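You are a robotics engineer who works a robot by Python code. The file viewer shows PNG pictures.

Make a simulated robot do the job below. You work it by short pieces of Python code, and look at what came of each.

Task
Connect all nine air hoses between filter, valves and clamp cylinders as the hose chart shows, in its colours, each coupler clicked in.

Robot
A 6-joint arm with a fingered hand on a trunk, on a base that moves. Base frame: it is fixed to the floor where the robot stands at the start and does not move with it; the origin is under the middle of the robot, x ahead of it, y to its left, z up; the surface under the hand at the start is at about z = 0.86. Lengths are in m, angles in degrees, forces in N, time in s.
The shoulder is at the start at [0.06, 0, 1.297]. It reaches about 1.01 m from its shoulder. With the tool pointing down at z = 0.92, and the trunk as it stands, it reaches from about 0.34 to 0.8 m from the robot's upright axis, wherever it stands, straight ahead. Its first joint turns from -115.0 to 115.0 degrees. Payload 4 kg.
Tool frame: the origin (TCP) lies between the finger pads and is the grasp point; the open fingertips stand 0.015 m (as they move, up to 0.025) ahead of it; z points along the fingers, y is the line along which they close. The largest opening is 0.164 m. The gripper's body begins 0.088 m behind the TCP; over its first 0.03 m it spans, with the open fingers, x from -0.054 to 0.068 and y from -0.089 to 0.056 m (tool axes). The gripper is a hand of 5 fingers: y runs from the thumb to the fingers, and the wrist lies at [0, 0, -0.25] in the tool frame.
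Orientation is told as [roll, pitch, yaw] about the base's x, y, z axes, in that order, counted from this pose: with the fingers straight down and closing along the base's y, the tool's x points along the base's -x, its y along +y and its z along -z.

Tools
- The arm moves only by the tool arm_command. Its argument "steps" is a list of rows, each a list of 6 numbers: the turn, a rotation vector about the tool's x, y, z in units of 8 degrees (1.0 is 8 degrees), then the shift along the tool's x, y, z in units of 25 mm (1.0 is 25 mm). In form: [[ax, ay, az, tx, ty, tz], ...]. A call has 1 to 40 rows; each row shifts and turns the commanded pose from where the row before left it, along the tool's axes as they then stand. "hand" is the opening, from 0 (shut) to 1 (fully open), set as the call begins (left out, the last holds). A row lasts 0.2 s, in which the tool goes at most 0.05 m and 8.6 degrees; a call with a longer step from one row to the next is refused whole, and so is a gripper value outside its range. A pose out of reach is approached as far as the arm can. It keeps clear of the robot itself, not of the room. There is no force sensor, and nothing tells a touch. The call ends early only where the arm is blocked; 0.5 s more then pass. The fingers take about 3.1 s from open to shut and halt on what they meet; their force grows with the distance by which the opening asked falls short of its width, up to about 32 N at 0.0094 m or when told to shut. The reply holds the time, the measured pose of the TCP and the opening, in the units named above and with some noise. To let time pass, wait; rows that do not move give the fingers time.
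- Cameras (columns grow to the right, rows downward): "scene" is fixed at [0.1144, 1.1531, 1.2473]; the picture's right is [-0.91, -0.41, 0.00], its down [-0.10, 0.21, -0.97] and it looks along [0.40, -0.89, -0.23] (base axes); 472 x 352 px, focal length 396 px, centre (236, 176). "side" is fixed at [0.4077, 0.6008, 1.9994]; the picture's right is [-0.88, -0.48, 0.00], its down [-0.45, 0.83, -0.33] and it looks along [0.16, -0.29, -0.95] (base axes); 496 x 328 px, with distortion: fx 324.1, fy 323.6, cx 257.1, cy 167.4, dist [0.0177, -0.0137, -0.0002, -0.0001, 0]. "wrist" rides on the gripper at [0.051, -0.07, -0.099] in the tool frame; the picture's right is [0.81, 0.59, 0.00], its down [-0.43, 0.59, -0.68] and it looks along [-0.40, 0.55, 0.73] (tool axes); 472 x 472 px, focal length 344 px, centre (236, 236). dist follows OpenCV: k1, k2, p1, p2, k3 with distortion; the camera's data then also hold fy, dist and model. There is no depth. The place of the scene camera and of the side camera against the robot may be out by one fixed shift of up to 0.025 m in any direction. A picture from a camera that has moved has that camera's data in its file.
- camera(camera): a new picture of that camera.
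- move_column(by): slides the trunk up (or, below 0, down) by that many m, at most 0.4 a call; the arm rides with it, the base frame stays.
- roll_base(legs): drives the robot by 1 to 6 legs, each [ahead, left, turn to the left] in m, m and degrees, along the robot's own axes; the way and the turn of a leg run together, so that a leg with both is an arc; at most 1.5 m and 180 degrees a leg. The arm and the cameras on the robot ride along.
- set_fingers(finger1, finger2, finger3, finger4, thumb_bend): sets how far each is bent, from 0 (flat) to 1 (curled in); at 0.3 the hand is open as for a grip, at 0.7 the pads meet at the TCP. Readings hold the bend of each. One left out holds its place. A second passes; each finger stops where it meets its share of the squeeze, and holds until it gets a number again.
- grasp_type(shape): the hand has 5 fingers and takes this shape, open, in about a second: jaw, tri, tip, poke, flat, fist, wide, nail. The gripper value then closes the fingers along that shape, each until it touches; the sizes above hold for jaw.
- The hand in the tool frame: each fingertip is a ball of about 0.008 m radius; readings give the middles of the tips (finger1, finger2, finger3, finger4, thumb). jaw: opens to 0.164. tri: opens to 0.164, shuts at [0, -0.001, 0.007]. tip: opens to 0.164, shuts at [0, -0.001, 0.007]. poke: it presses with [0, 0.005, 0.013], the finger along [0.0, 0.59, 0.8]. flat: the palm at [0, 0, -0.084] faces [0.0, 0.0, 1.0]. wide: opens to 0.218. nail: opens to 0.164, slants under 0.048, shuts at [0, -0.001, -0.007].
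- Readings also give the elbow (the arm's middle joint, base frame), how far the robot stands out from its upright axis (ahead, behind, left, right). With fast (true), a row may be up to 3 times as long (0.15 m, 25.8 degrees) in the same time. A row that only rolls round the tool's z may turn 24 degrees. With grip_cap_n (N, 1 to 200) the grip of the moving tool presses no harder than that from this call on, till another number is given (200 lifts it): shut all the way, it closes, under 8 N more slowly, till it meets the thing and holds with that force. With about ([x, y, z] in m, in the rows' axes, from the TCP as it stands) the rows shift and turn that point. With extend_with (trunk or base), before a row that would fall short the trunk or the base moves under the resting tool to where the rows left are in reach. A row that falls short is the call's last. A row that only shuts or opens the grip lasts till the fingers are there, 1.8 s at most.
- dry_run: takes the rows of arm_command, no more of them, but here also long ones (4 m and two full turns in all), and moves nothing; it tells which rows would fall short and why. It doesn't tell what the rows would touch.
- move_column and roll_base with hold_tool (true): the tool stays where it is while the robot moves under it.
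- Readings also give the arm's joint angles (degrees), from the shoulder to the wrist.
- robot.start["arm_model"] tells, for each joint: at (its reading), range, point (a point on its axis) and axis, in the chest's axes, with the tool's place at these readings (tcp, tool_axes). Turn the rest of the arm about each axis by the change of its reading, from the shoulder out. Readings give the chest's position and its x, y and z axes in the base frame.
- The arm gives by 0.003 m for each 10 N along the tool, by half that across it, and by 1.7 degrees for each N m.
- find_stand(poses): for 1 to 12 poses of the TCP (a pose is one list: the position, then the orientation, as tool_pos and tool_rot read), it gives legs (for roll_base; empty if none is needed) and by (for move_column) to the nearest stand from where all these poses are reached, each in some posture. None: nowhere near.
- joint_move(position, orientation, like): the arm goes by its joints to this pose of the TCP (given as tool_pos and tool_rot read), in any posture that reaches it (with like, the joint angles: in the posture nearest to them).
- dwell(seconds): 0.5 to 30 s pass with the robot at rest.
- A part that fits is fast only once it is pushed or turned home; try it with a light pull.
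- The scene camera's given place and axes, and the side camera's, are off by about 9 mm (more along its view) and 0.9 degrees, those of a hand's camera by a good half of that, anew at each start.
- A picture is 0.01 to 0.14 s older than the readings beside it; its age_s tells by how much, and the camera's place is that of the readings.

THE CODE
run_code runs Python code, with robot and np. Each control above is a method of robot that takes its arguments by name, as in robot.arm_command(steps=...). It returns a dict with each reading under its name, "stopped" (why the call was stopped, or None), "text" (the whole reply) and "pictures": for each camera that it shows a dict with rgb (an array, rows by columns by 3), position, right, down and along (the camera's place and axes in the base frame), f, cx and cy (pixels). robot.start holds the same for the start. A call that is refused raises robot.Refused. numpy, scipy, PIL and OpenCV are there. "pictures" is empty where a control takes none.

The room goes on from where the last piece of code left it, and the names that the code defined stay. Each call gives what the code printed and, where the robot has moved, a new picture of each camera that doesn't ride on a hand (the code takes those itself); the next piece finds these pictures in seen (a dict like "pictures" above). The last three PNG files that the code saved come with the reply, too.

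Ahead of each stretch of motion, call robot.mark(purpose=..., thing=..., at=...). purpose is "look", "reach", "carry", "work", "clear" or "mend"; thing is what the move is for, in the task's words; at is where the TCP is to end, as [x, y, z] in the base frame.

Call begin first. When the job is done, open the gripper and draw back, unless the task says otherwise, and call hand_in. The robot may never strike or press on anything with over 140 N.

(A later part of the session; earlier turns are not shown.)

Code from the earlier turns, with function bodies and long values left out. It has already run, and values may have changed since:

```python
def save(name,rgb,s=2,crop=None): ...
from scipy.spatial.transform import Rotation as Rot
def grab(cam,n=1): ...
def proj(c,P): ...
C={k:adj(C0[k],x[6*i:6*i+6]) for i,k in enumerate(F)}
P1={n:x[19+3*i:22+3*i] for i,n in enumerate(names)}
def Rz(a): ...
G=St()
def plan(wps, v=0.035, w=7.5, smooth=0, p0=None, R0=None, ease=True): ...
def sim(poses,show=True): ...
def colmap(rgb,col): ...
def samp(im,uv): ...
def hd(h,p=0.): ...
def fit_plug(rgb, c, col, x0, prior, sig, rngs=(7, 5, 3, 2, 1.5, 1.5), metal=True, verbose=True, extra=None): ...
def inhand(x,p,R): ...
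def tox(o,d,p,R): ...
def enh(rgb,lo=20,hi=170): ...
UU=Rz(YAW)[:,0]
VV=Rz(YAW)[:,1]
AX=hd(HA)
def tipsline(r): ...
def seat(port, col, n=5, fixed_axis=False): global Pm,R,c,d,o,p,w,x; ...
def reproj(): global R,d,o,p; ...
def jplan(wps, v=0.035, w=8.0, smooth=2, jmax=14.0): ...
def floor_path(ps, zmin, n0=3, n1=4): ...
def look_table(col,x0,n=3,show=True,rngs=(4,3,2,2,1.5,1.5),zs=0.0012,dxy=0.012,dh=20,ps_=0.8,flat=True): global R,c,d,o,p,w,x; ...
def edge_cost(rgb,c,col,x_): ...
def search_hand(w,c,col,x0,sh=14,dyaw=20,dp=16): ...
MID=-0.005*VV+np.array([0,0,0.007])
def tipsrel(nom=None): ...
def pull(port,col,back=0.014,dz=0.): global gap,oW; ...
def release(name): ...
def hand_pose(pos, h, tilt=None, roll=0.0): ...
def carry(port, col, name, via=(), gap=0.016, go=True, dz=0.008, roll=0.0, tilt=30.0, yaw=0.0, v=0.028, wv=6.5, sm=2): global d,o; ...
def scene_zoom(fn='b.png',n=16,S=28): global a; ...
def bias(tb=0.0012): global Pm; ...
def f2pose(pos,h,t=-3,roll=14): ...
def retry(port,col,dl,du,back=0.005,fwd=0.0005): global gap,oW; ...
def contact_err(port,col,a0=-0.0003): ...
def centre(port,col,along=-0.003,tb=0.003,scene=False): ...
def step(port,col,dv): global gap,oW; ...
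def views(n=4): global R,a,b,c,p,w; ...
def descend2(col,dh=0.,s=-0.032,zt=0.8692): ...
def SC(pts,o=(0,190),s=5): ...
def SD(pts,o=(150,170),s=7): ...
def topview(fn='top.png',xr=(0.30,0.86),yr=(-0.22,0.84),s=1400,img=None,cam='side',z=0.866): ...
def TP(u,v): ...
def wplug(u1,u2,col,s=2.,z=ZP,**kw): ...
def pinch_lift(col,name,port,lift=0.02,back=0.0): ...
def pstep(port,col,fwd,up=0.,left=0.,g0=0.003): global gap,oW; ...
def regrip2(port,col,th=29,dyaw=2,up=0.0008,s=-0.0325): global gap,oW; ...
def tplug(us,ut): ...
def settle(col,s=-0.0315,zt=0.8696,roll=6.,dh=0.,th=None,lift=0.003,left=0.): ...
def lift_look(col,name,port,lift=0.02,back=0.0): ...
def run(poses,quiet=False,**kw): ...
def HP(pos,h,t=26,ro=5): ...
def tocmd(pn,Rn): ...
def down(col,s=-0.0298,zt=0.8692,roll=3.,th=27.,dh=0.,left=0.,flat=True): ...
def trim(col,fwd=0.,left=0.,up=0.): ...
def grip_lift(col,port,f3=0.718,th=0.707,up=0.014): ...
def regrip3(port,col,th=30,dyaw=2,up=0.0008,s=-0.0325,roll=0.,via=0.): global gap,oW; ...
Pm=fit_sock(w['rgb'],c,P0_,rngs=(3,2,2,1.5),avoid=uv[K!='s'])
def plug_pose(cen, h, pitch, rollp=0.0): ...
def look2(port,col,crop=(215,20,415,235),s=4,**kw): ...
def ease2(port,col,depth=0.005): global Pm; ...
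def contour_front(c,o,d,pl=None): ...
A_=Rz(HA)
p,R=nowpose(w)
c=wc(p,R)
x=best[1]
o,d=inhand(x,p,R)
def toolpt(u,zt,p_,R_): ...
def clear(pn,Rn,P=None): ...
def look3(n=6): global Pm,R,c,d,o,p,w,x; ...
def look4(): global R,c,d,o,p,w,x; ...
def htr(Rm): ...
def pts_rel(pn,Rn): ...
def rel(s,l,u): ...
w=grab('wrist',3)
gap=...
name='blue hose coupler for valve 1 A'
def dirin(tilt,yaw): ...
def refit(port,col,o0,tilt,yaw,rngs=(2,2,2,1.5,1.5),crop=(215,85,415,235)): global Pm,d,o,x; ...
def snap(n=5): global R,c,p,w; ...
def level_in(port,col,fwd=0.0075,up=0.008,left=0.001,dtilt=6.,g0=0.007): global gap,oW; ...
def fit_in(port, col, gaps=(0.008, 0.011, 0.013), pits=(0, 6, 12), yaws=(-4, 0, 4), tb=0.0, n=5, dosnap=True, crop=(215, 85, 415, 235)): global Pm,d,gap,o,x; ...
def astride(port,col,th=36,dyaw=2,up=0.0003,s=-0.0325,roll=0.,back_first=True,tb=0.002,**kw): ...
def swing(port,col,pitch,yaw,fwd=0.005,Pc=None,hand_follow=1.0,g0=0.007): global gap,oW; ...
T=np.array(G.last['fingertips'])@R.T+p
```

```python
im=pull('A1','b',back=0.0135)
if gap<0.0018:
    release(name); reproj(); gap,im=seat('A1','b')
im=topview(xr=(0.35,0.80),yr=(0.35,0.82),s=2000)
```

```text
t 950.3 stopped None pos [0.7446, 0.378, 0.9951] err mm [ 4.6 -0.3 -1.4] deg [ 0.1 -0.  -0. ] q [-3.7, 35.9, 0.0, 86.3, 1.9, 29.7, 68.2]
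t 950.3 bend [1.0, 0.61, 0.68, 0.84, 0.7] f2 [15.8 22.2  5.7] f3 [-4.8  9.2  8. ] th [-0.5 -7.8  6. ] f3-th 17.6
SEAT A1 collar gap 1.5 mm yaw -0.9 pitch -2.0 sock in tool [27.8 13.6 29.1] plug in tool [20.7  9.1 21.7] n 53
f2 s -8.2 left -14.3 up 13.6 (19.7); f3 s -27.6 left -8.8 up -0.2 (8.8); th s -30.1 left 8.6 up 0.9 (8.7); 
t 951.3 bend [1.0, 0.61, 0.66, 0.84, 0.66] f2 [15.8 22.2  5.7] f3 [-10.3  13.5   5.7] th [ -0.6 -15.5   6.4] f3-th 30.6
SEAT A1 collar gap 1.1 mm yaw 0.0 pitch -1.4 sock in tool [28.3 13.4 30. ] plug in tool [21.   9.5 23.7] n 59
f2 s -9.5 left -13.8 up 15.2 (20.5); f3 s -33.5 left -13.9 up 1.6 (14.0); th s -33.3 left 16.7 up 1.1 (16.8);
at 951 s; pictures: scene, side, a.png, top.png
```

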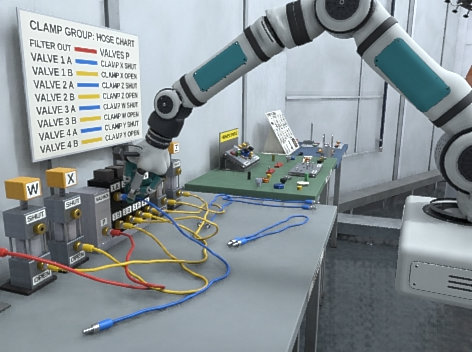

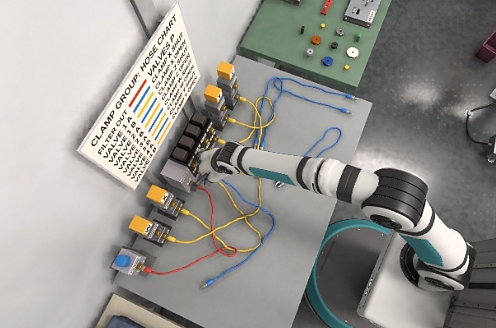

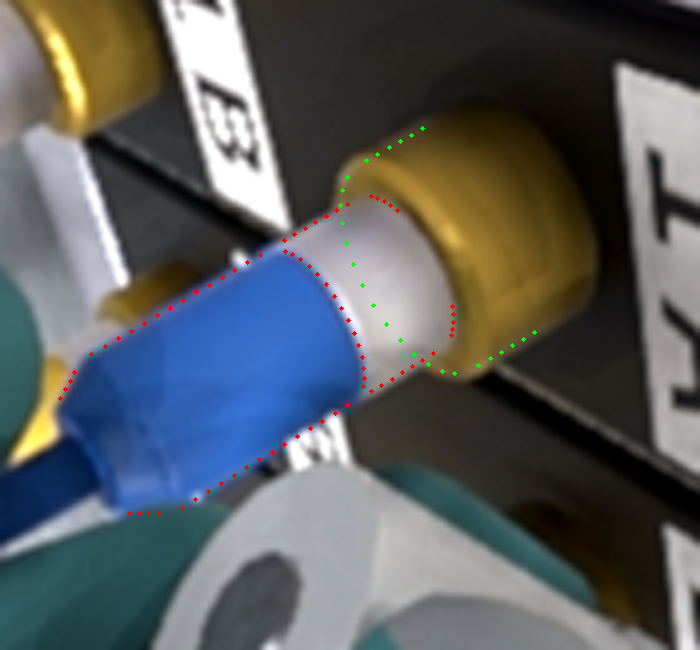

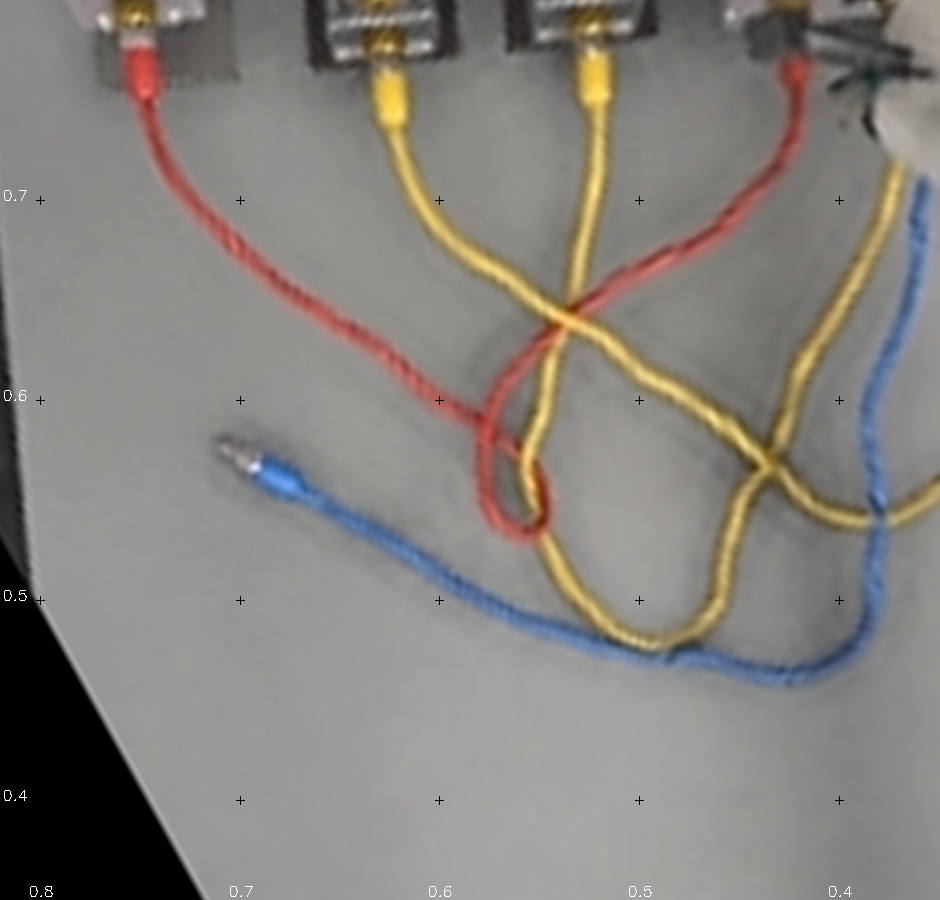

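```python
name='blue hose coupler for clamp X SHUT'
xx=tplug((278,476),(215,445)); print(xx)
a=grab('scene',6); b=grab('side',6)
def redline(img,box):
    m=(colmap(img['rgb'],'r')>35); m[:box[1]]=0; m[box[3]:]=0; m[:,:box[0]]=0; m[:,box[2]:]=0; return np.argwhere(m)[:,::-1]+0.5
A1_=redline(a,(40,240,175,300)); B1_=redline(b,(160,235,245,280))
# voxel carving of the red hose in the region near the coupler
gx,gy,gz=np.meshgrid(np.arange(0.50,0.68,0.003),np.arange(0.52,0.72,0.003),np.arange(0.865,0.97,0.003),indexing='ij'); V=np.stack([gx,gy,gz],-1).reshape(-1,3)
ma=samp(np.clip(colmap(a['rgb'],'r'),0,None),proj(C['scene'],V)); mb=samp(np.clip(colmap(b['rgb'],'r'),0,None),proj(C['side'],V))
RED=V[(ma>55)&(mb>55)]; print(len(RED))
for y0 in np.arange(0.54,0.70,0.015):
    k=np.abs(RED[:,1]-y0)<0.002
    if k.any(): print(round(y0,3),RED[k].min(0).round(3),RED[k].max(0).round(3))
for h in (64,56,52,46):
    M=xx[:3]-0.030*hd(xx[3]); lf=np.cross([0,0,1.],hd(h))
    print(h,[round(float(np.linalg.norm(RED-(M+hd(h)*f_-lf*r_+[0,0,u_]),axis=1).min()*1e3)) for f_,r_,u_ in ((-0.034,0.053,0.030),(-0.012,0.033,0.009),(-0.045,0.045,0.06),(0.025,0.026,0.031),(0.025,0.036,0.066))])
```

```text
[ 0.56707734  0.69131846  0.8685479  63.79988516  0.        ]
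1209
0.54 [0.623 0.541 0.877] [0.635 0.541 0.931]
0.555 [0.602 0.556 0.865] [0.626 0.556 0.967]
0.57 [0.533 0.571 0.874] [0.608 0.571 0.967]
0.585 [0.575 0.586 0.883] [0.593 0.586 0.967]
0.6 [0.593 0.601 0.892] [0.599 0.601 0.895]
0.615 [0.605 0.616 0.901] [0.611 0.616 0.904]
0.63 [0.617 0.631 0.91 ] [0.623 0.631 0.913]
0.645 [0.623 0.646 0.922] [0.629 0.646 0.925]
0.66 [0.632 0.661 0.934] [0.638 0.661 0.937]
0.675 [0.641 0.676 0.946] [0.644 0.676 0.952]
0.69 [0.65  0.691 0.958] [0.659 0.691 0.964]
64 [10, 41, 13, 50, 33]
56 [15, 40, 19, 46, 30]
52 [17, 40, 23, 44, 29]
46 [23, 41, 30, 42, 28]
at 951 s; pictures: none, as the robot has not moved
```

```python
pg,Rg=hand_pose(xx[:3]-0.034*hd(xx[3])+[0,0,0.022],54,27,3)
robot.mark(purpose='reach',thing=name,at=[float(v) for v in pg-[0,0,0.022]])
wps=[(G.p-AX*0.004+[0,0,0.022],G.R,0.010,'L'),(G.p-AX*0.03+[0,0.01,0.045],G.R,0.025,'L'),(pg+[-0.004,-0.008,0.075],Rg),(pg,Rg,0.018,'L')]
ps=floor_path(jplan(wps),1.0,n1=5); Q,e=sim(ps); print(np.array([a_[0] for a_ in ps]).round(3).tolist())
r=run(ps); tipsline(r); look_table('b',xx,dxy=0.008,dh=12,zs=0.002,ps_=3); print(x); print(tipsrel().round(1)); save('b.png',enh(w['rgb'],5,200),2)
```

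```text
rows 19 qmin [-27.  27.  87.   1.  22.  10.] qmax [ -4.  35. 105.  41.  32.  70.]  zmin 0.898 zmax 1.036
rows 19 min [-27.  25.   0.  87.   1.  22.  10.] max [ -4.  35.   0. 105.  41.  32.  70.] end [-27.  35.   0. 104.  41.  22.  10.] err 0.0 maxstep 5.5
[[0.74, 0.378, 0.999], [0.738, 0.378, 1.007], [0.733, 0.379, 1.019], [0.72, 0.384, 1.032], [0.706, 0.401, 1.036], [0.694, 0.43, 1.029], [0.68, 0.461, 1.021], [0.665, 0.491, 1.013], [0.649, 0.52, 1.006], [0.632, 0.549, 1.001], [0.612, 0.577, 1.0], [0.592, 0.604, 0.998], [0.57, 0.629, 0.992], [0.554, 0.647, 0.978], [0.549, 0.654, 0.956], [0.55, 0.656, 0.935], [0.551, 0.658, 0.916], [0.552, 0.66, 0.903], [0.552, 0.66, 0.898]]
t 955.4 stopped None pos [0.5559, 0.6605, 0.8977] err mm [ 3.6  0.3 -0.5] deg [ 0.1 -0.3 -0.3] q [-26.3, 35.0, 0.0, 104.8, 42.2, 21.9, 8.3]
t 955.4 bend [1.0, 0.61, 0.66, 0.84, 0.66] f2 [15.8 22.2  5.7] f3 [-10.8  13.8   6.6] th [ -0.3 -16.3   7.4] f3-th 31.9
off [ 3.7  1.5 -0.8] fit [0.5689 0.695  0.8687] [60.8  0.3] {'s': (28, -0.16), 'f': (15, 0.17), 'h': (7, 0.02), 'c': (12, 0.0), 'n': (20, 0.32), 'e': (10, -0.23), 't': (7, 0.18)} sd [0.22 0.05 0.33 0.22 0.41]
a.png crop (90, 20, 400, 300) s 3
[ 0.56888288  0.69504402  0.86874688 60.77934462  0.2849792 ]
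[[-15.4 -24.1  32.8]
 [-39.6 -20.6  19.3]
 [-34.8  10.9  20.5]]
at 955 s; pictures: scene, side, a.png, b.png
```

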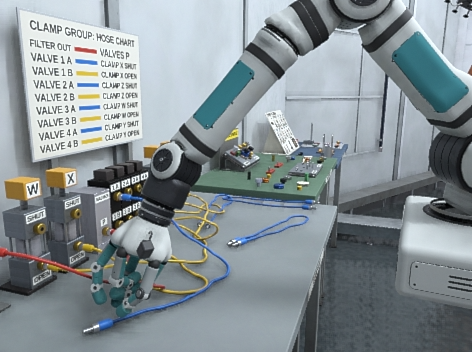

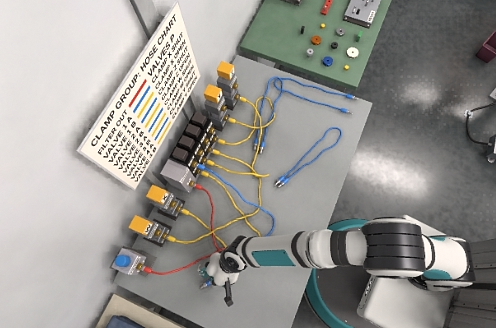

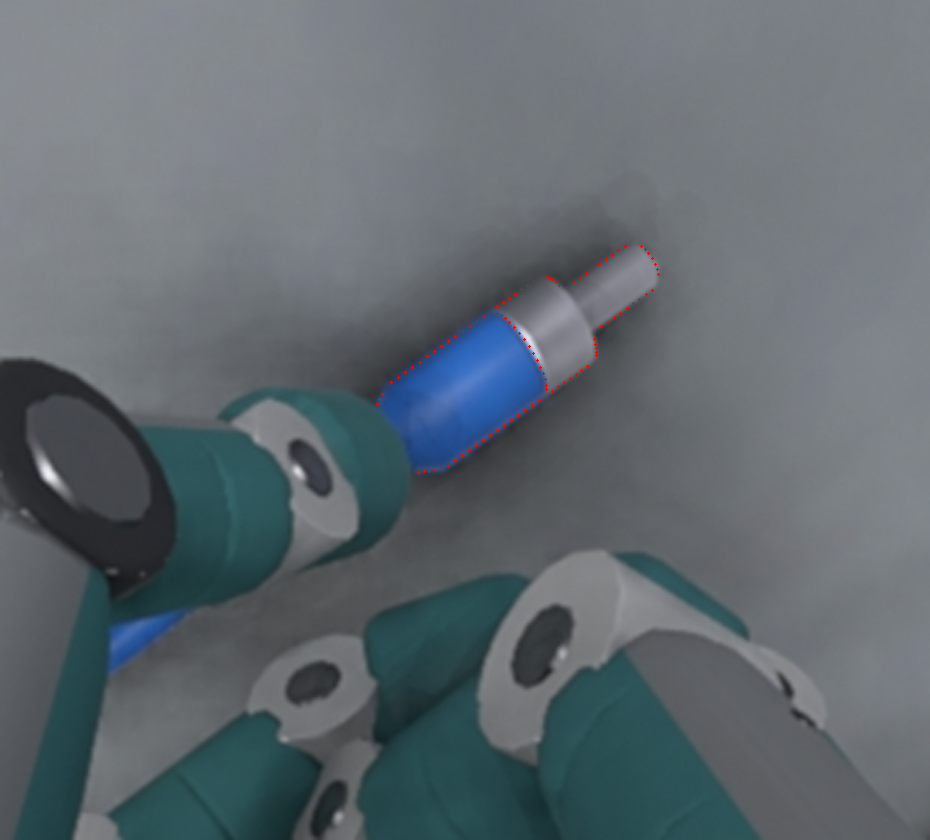

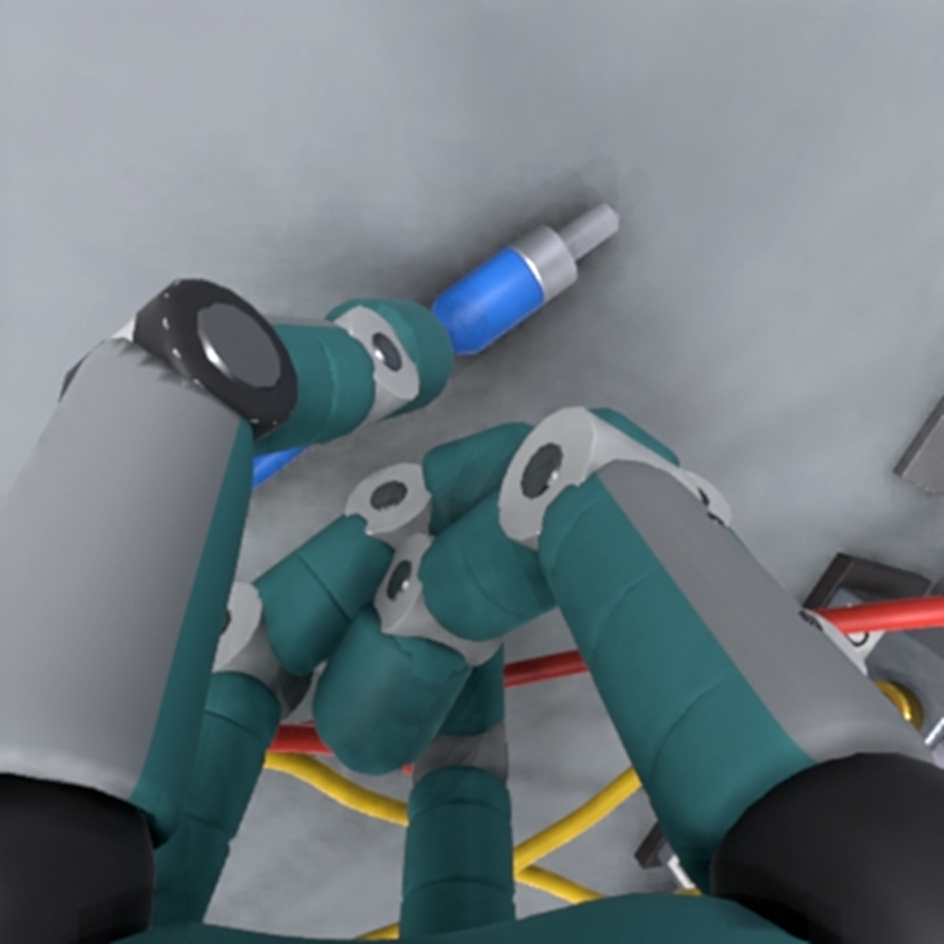

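```python
down('b',s=-0.0295,zt=0.8692,roll=3,dh=-6)
```

```text
t 956.9 stopped None pos [0.5548, 0.6668, 0.8782] err mm [ 3.8 -0.4  0.5] deg [ 0.2 -0.1  0. ] q [-26.9, 37.7, 0.0, 103.4, 43.8, 21.5, 6.0]
t 956.9 bend [1.0, 0.61, 0.67, 0.84, 0.66] f2 [15.8 22.2  5.7] f3 [-9.4 12.6  5.8] th [ -0.3 -16.3   7.4] f3-th 30.3
off [3.1 0.5 1.1] fit [0.568  0.6943 0.87  ] [60.8 -0. ] {'s': (28, -0.17), 'f': (15, 0.18), 'h': (7, 0.09), 'c': (14, 0.12), 'n': (20, 0.18), 'e': (10, -0.18), 't': (7, 0.07)} sd [0.2  0.03 0.26 0.22 0.33]
a.png crop (90, 20, 400, 300) s 3
[[-33.4, -15.1, 0.5], [-29.8, 15.1, 0.6]] [[-33.0, -14.9, -0.7], [-29.5, 13.6, 1.3]] z 0.8712
at 957 s; pictures: scene, side, a.png
```

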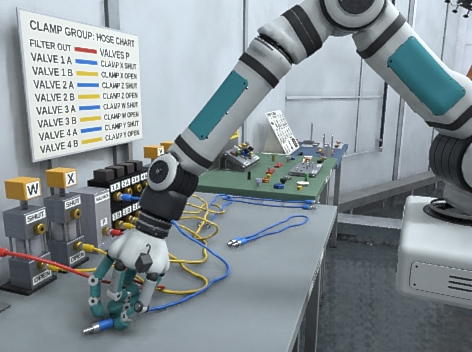

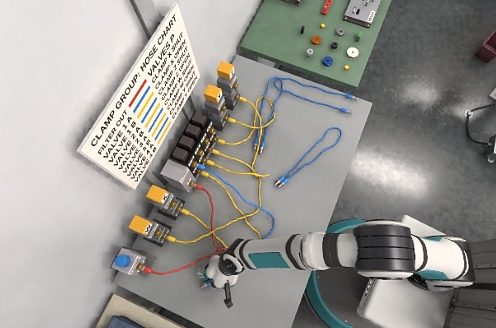

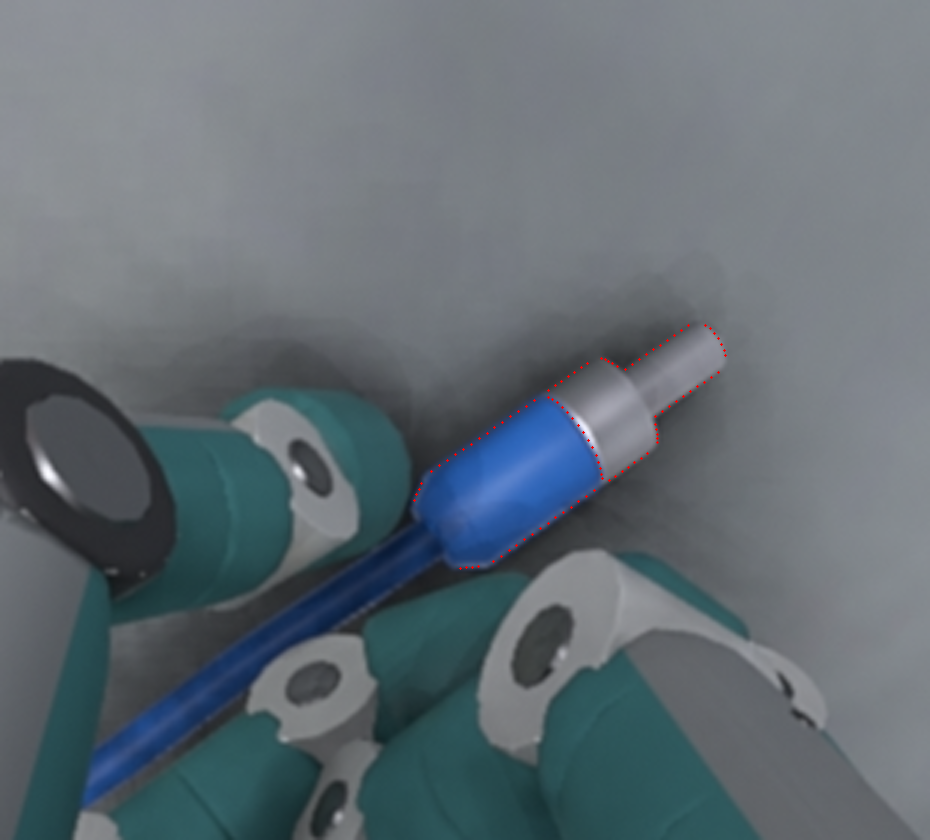

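```python
r=run(plan([(G.p+hd(x[3])*0.0008+[0,0,-0.0007],G.R,0.002)])); tipsline(r)
grip_lift('b','XS')
```

```text
t 957.6 stopped None pos [0.5547, 0.6679, 0.8782] err mm [3.3 0.  1.2] deg [ 0.2 -0.2 -0. ] q [-26.9, 37.8, 0.0, 103.3, 43.8, 21.4, 6.0]
t 957.6 bend [1.0, 0.61, 0.67, 0.84, 0.66] f2 [15.8 22.2  5.7] f3 [-9.4 12.6  5.8] th [  0.3 -15.5   7.2] f3-th 29.8
t 958.9 bend [1.0, 0.61, 0.7, 0.84, 0.7] f2 [15.8 22.2  5.7] f3 [-6.4  6.7  6.2] th [ 0.2 -8.8  7.8] f3-th 16.9
t 960.1 stopped None pos [0.5551, 0.668, 0.89] err mm [ 3.7  0.1 -1. ] deg [ 0.2 -0.1  0. ] q [-26.9, 36.4, 0.0, 103.4, 41.5, 22.5, 8.4]
t 960.1 bend [1.0, 0.61, 0.7, 0.84, 0.7] f2 [15.8 22.2  5.7] f3 [-6.3  2.3  7.5] th [ -0.1 -12.6   9.2] f3-th 16.2
costs [(34.5, np.float64(-6.6)), (35.3, np.float64(-6.5)), (35.3, np.float64(-6.6)), (35.3, np.float64(-6.6)), (35.4, np.float64(-6.5))] fit [0.5695 0.6939 0.8782] [52.9 -6.5] {'s': (27, -0.07), 'f': (15, 0.21), 'h': (4, 0.41), 'c': (14, -0.1), 'n': (19, 0.11), 'e': (10, -0.13), 't': (7, 0.06)} sd [0.27 0.04 0.36 0.21 0.32]
inhand [20.3  4.4 23.6] tilt 33.3 yaw -2.5
f2 s -8.0 left -18.7 up 15.6 (24.4); f3 s -30.2 left -7.6 up -0.8 (7.6); th s -28.9 left 8.6 up -1.5 (8.7);
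at 960 s; pictures: scene, side, a.png, c.png
```

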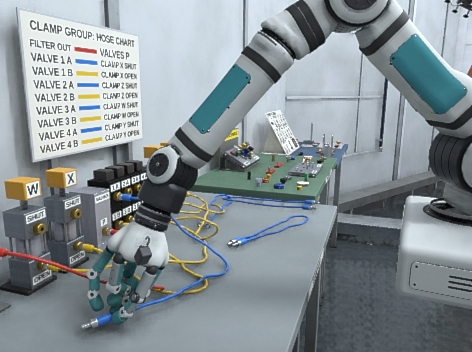

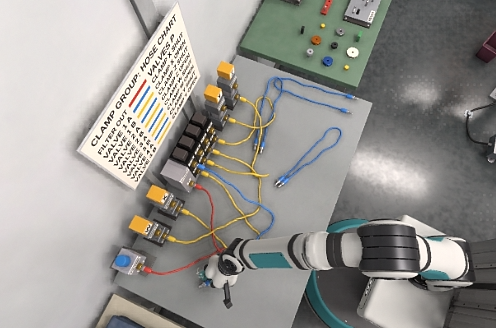

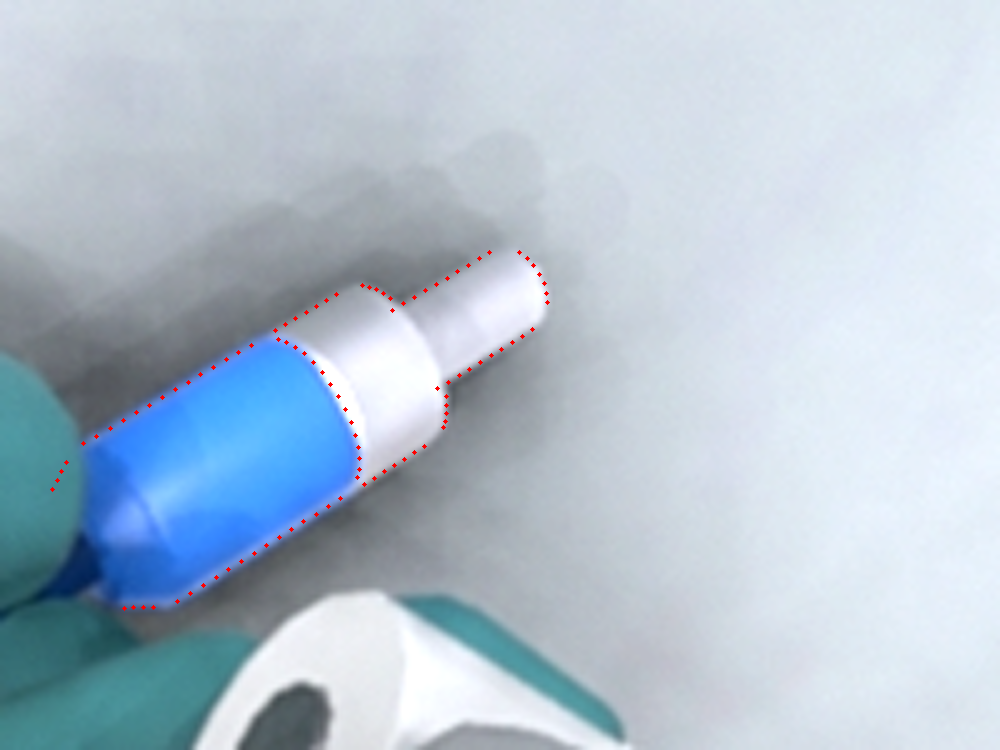

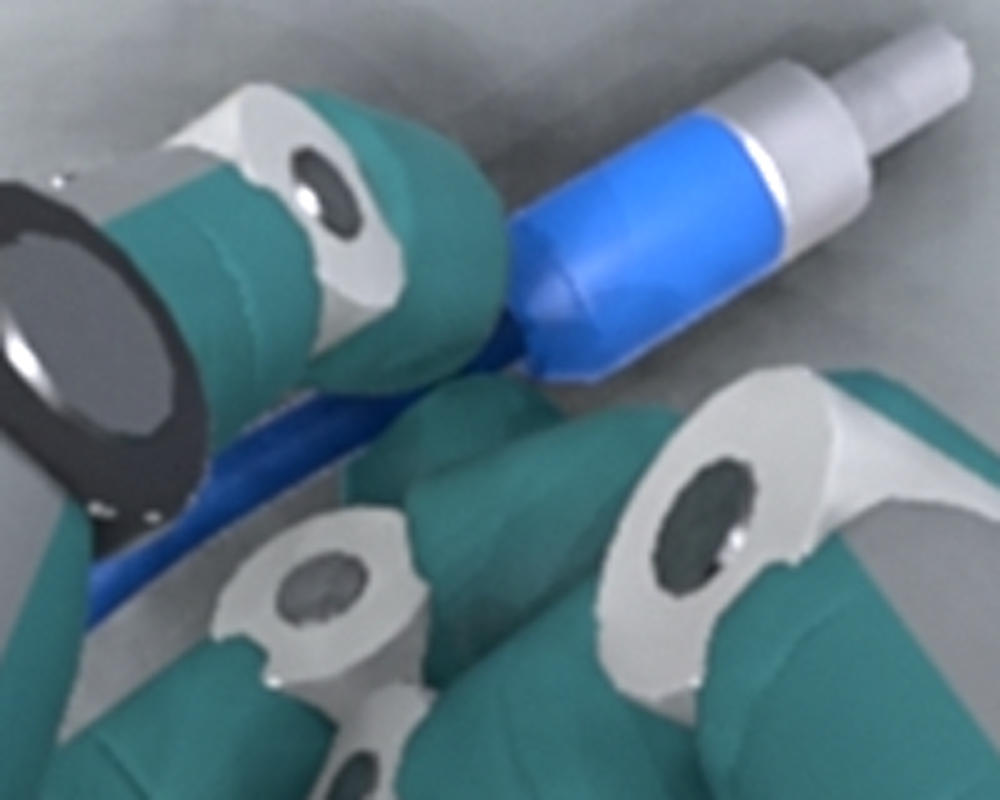

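```python
via=[([0.548,0.655,0.935],54,33,2),([0.555,0.635,0.995],50,36,0),([0.63,0.555,1.005],28,26,0)]
ps=carry('XS','b',name,via=via,gap=0.018,dz=0.002,tilt=12,yaw=-3,v=0.02,wv=4.5,go=False)
```

```text
rows 21 min [-27.  20.   0.  72.  -2.  20.  -3.] max [-17.  42.   0. 113.  54.  53.  81.] end [-17.  42.   0.  72.  -2.  53.  81.] err 0.0 maxstep 11.2
[[ 0.551  0.667  0.896 53.335]
 [ 0.549  0.652  0.947 52.4  ]
 [ 0.557  0.632  0.998 49.114]
 [ 0.595  0.591  1.008 37.887]
 [ 0.633  0.553  1.011 26.434]
 [ 0.662  0.532  1.001 15.646]
 [ 0.69   0.52   0.993  8.512]]
at 960 s; pictures: none, as the robot has not moved
```

```python
r=run(ps); tipsline(r)
def look_best(port,col,cands=None,n=5,crop=(215,85,415,235),scene=True):
    # fit the held coupler from several in-hand poses and keep the best
    global x,o,d,Pm
    snap(n); T=np.array(G.last['fingertips']); Mt=(T[2]+T[4])/2; res=[]
    cands=cands or [(t_,y_) for t_ in (0,8,16,26,36) for y_ in (-12,-4,4,12)]
    for t_,y_ in cands:
        dd=dirin(t_,y_); o0=Mt+0.030*dd+np.array([0,0,0.002]); x0=tox(o0,dd,p,R)
        x1=search_hand(w,c,col,x0,sh=10,dyaw=4,dp=0)
        y=fit_plug(w['rgb'],c,col,x1,x1,np.array([.01,.01,.01,15,15]),rngs=(3,2,2,1.5),verbose=False); res.append((edge_cost(w['rgb'],c,col,y),y))
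    res.sort(key=lambda a_:a_[0]); print('costs',[(round(a_[0]),round(a_[1][4])) for a_ in res[:6]])
    o,d=inhand(res[0][1],p,R)
    refit(port,col,o*1e3,np.degrees(np.arctan2(d[2],d@UU)),np.degrees(np.arcsin(-d@VV)),rngs=(2,1.5,1.5),crop=crop)
    if port: print('vs map',((Pm-P1[port])*1e3).round(1))
    if port and scene: scene_zoom()
look_best('XS','b')
```

```text
t 964.7 stopped None pos [0.7013, 0.5197, 0.9915] err mm [ 2.1 -1.1 -0.7] deg [ 0.  -0.1  0.1] q [-16.4, 42.4, 0.0, 72.3, -2.1, 53.2, 81.0]
t 964.7 bend [1.0, 0.61, 0.7, 0.84, 0.7] f2 [15.8 22.2  5.7] f3 [-6.2  3.7  7.5] th [ -0.2 -11.8   8.6] f3-th 16.7
costs [(39, 18), (39, 18), (39, 18), (39, 18), (39, 18), (39, 18)]
fit [0.7269 0.5305 0.9885] [18.  18.3] {'s': (27, -0.07), 'f': (15, 0.02), 'h': (6, 0.05), 'c': (13, -0.04), 'n': (20, -0.17), 'e': (10, -0.18), 't': (5, 0.25)} sd [0.08 0.15 0.23 0.23 0.29]
inhand [25.7  2.3  8.2] tilt -6.4 yaw 8.9 cost 39.0
f2 s -6.3 left -21.2 up 2.8 (21.4); f3 s -31.0 left -6.4 up 4.0 (7.6); th s -27.6 left 9.8 up 2.8 (10.2); 
sock [0.7698 0.5295 0.9845] d [-0.1 -0.1 -0.3] {'o': (12, 0.06), 'r': (14, -0.03), 'd': (24, -0.04)} sd [0.13 0.11 0.19]
tip-sock along,left,up mm [-20.3  10.   11.6] yaw 12.5 pitch 18.3
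a.png crop (215, 85, 415, 235) s 6
vs map [ 0.5  1.9 -0.3]
at 965 s; pictures: scene, side, a.png, b.png
```

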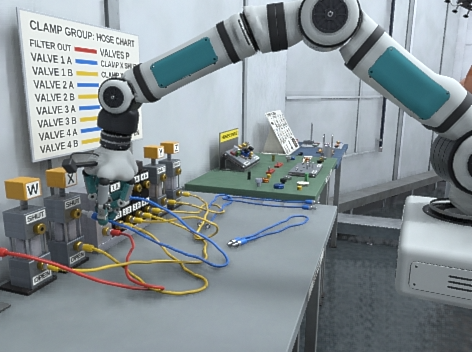

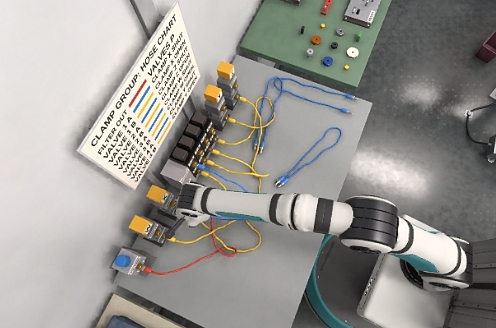

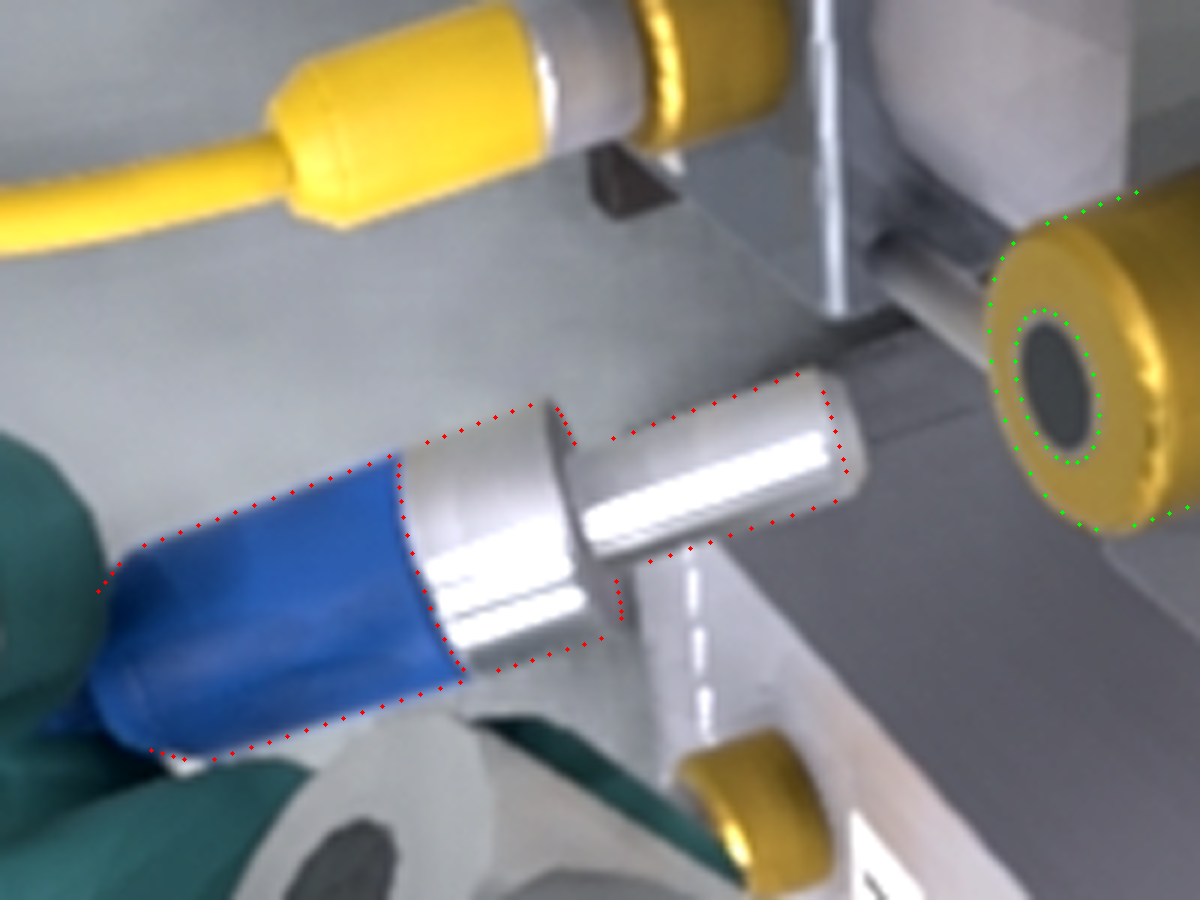

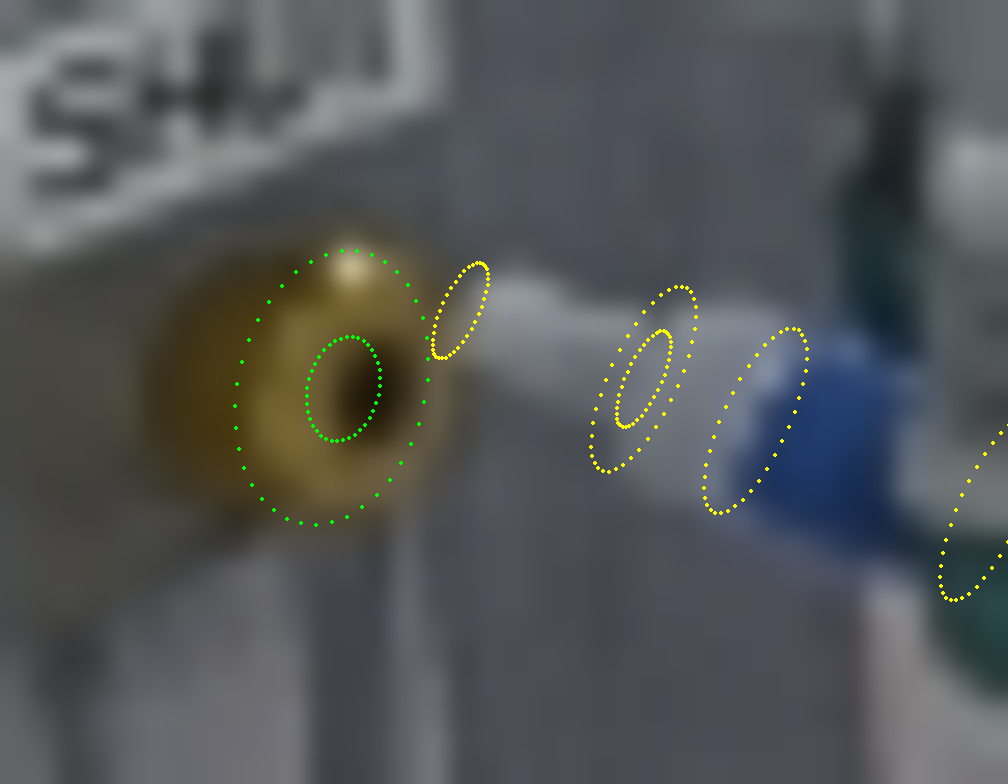

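```python
def approach2(port,col,along=-0.004,dyaw=0.,dpitch=0.,fy=0.6,fp=0.5,tb=0.002,v=0.007,droll=0.):
    M=p+R@MID; vv=x[:3]-c['t']; vv/=np.linalg.norm(vv); q=x[:3]+0.0245*hd(*x[3:])+vv*tb; lf=np.cross([0,0,1.],hd(x[3]))
    def rot(ky,kp): return Rz(dyaw*ky)@Rot.from_rotvec(-lf*np.radians(dpitch*kp)).as_matrix()
    Mn=Pm+AX*along-rot(fy,fp)@(q-M); Rn=rot(1,1)@Rot.from_rotvec(hd(*x[3:])*np.radians(droll)).as_matrix()@R; pn,Rc=tocmd(Mn-Rn@MID,Rn)
    wps=[(pn,Rc)]
    if np.linalg.norm(pn-G.p)>0.008: wps=[(pn-AX*0.003,Rc)]+wps
    r=run(plan(wps,v=v,w=4,smooth=0.7)); tipsline(r); look_best(port,col); tiperr(tb)
def tiperr(tb):
    vv=x[:3]-c['t']; vv/=np.linalg.norm(vv); q=x[:3]+0.0245*hd(*x[3:])+vv*tb; e=A_.T@(q-Pm); print('tip err with tb',(e*1e3).round(1)); return e
P1['XS']=Pm.copy()
approach2('XS','b',along=-0.0045,dyaw=-13,dpitch=-3,fy=0.6,fp=0.4)
```

```text
t 966.2 stopped None pos [0.717, 0.5177, 0.9823] err mm [ 3.6 -2.1 -0.8] deg [ 0.1 -0.2  0.2] q [-16.7, 48.0, 0.0, 63.7, -4.2, 59.7, 94.9]
t 966.2 bend [1.0, 0.61, 0.7, 0.84, 0.7] f2 [15.8 22.2  5.7] f3 [-6.2  3.7  7.5] th [ -0.2 -11.8   8.6] f3-th 16.7
costs [(37, 16), (37, 16), (37, 16), (37, 16), (37, 16), (37, 16)]
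fit [0.7435 0.5228 0.9784] [ 6.1 15.9] {'s': (27, -0.07), 'f': (15, 0.01), 'h': (4, 0.02), 'c': (14, -0.16), 'n': (19, 0.22), 'e': (7, -0.27), 't': (7, 0.27)} sd [0.05 0.16 0.22 0.27 0.32]
inhand [25.6  2.   8. ] tilt -6.8 yaw 9.8 cost 37.3
f2 s -6.6 left -21.4 up 2.6 (21.6); f3 s -31.0 left -6.2 up 4.0 (7.4); th s -27.4 left 10.0 up 2.8 (10.4); 
sock [0.7701 0.5288 0.9851] d [-0.5  0.5  0.6] {'o': (12, -0.11), 'r': (8, 0.19), 'd': (13, -0.06)} sd [0.08 0.13 0.19]
tip-sock along,left,up mm [-4.1 -3.2 -0.2] yaw 0.6 pitch 15.9
a.png crop (215, 85, 415, 235) s 6
vs map [ 0.4 -0.8  0.6]
tip err with tb [-3.5 -4.4 -1.7]
at 966 s; pictures: scene, side, a.png, b.png
```

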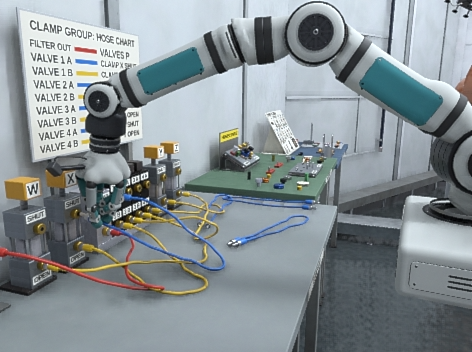

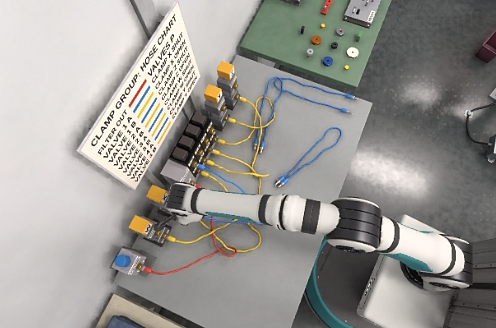

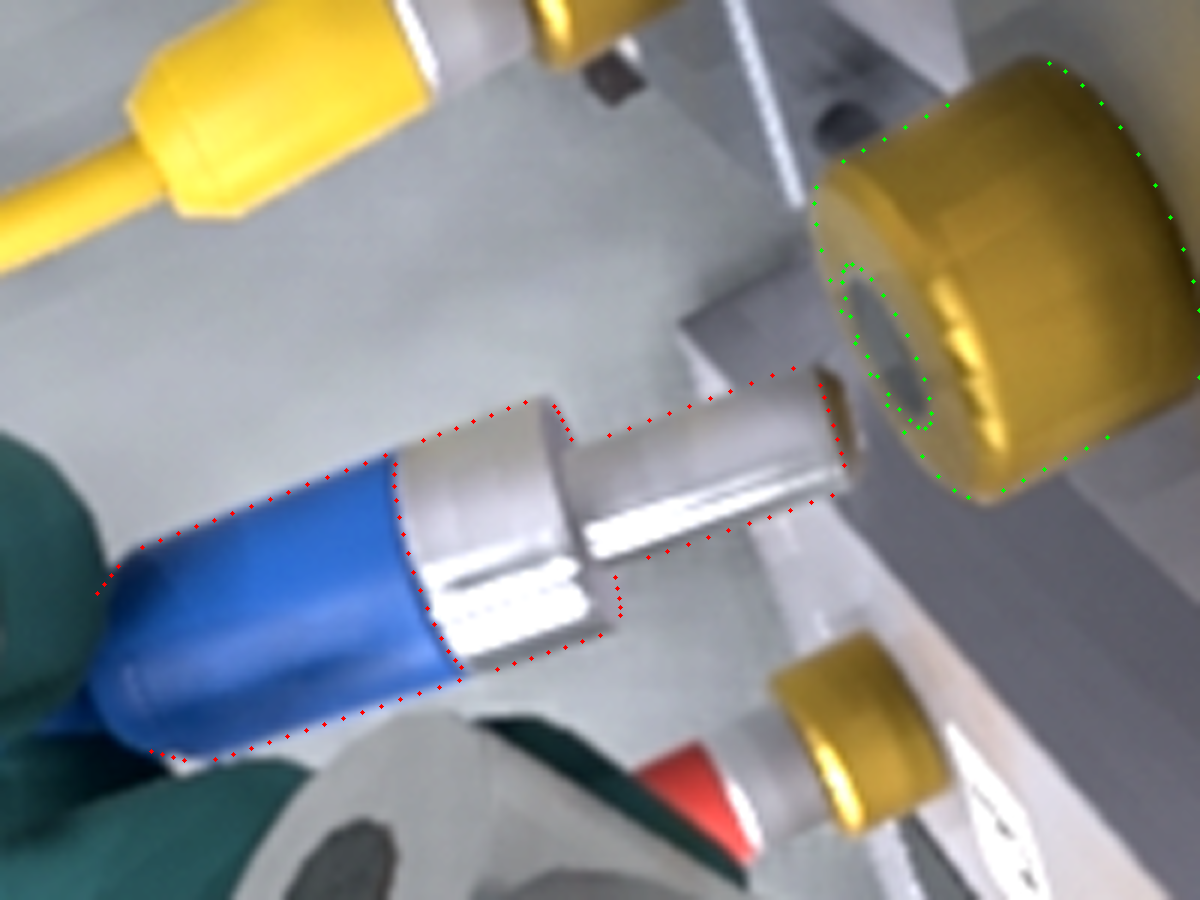

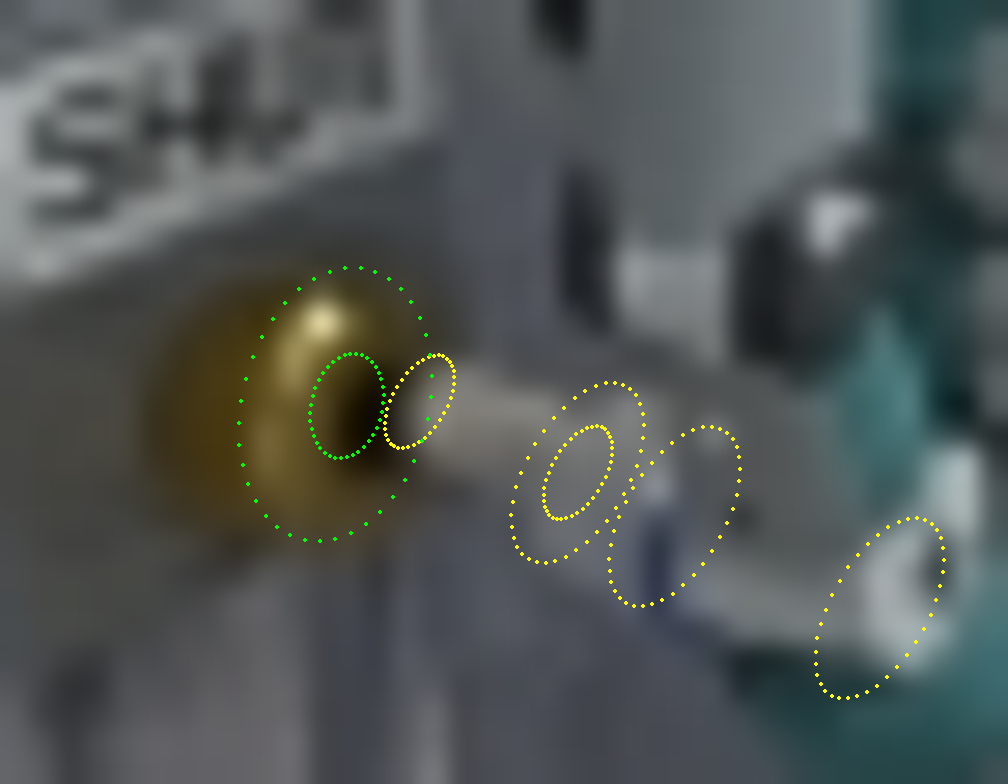

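```python
def clear2(pn,Rn,P):
    for nm,t in [('f1 base',(0.042,-0.014,-0.088)),('f2 base',(0.027,0.038,-0.089)),('f2 pip',(0.036,0.05,-0.04)),('cam',(0.051,-0.07,-0.099)),('mid',MID)]:
        print('  ',nm,(A_.T@(pn+Rn@np.array(t)-P)*1e3).round(0),end='')
    print()
clear2(p,R,Pm)
approach2('XS','b',along=-0.0035,dyaw=0,dpitch=-7,fy=0.9,fp=0.75,tb=0.001,v=0.005); clear2(p,R,Pm)
```

```text
f1 base [-29.  18.  90.]   f2 base [-36. -36.  91.]   f2 pip [-18. -48.  45.]   cam [-29.  75.  99.]   mid [-56.  -5. -10.]
t 967.4 stopped None pos [0.7156, 0.5214, 0.9885] err mm [ 2.3 -2.2  0. ] deg [ 0.3 -0.1 -0.4] q [-16.5, 54.4, 0.0, 51.1, -2.2, 72.8, 93.8]
t 967.4 bend [1.0, 0.61, 0.69, 0.84, 0.7] f2 [15.8 22.2  5.7] f3 [-4.6  5.2  8.6] th [  0.  -10.8   7.8] f3-th 16.7
costs [(72, 8), (72, 8), (73, 8), (73, 8), (73, 8), (73, 8)]
fit [0.741  0.5221 0.9775] [2.  8.1] {'s': (22, -0.04), 'f': (15, -0.04), 'h': (3, -0.09), 'c': (13, -0.17), 'n': (20, -0.0), 'e': (7, 0.08), 't': (4, -0.02)} sd [0.06 0.24 0.34 0.35 0.43]
inhand [23.8  5.9 11.4] tilt -6.0 yaw 6.4 cost 71.9
f2 s -4.0 left -17.6 up 5.9 (18.6); f3 s -27.6 left -5.0 up 5.6 (7.6); th s -26.2 left 11.5 up 6.5 (13.2); 
sock [0.7703 0.5272 0.9834] d [ 0.1 -0.9 -1.1] {'o': (11, -0.4), 'r': (3, 0.45), 'd': (0, None)} sd [0.16 0.32 0.41]
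tip-sock along,left,up mm [-6.1 -3.6 -2.5] yaw -3.5 pitch 8.1
a.png crop (215, 85, 415, 235) s 6
vs map [ 0.6 -2.4 -1.1]
tip err with tb [-5.6 -4.2 -3.2]
   f1 base [-18.  23.  93.]   f2 base [-26. -31.  96.]   f2 pip [-13. -43.  47.]   cam [-17.  80. 103.]   mid [-57.   1.  -3.]
at 969 s; pictures: scene, side, a.png, b.png
```

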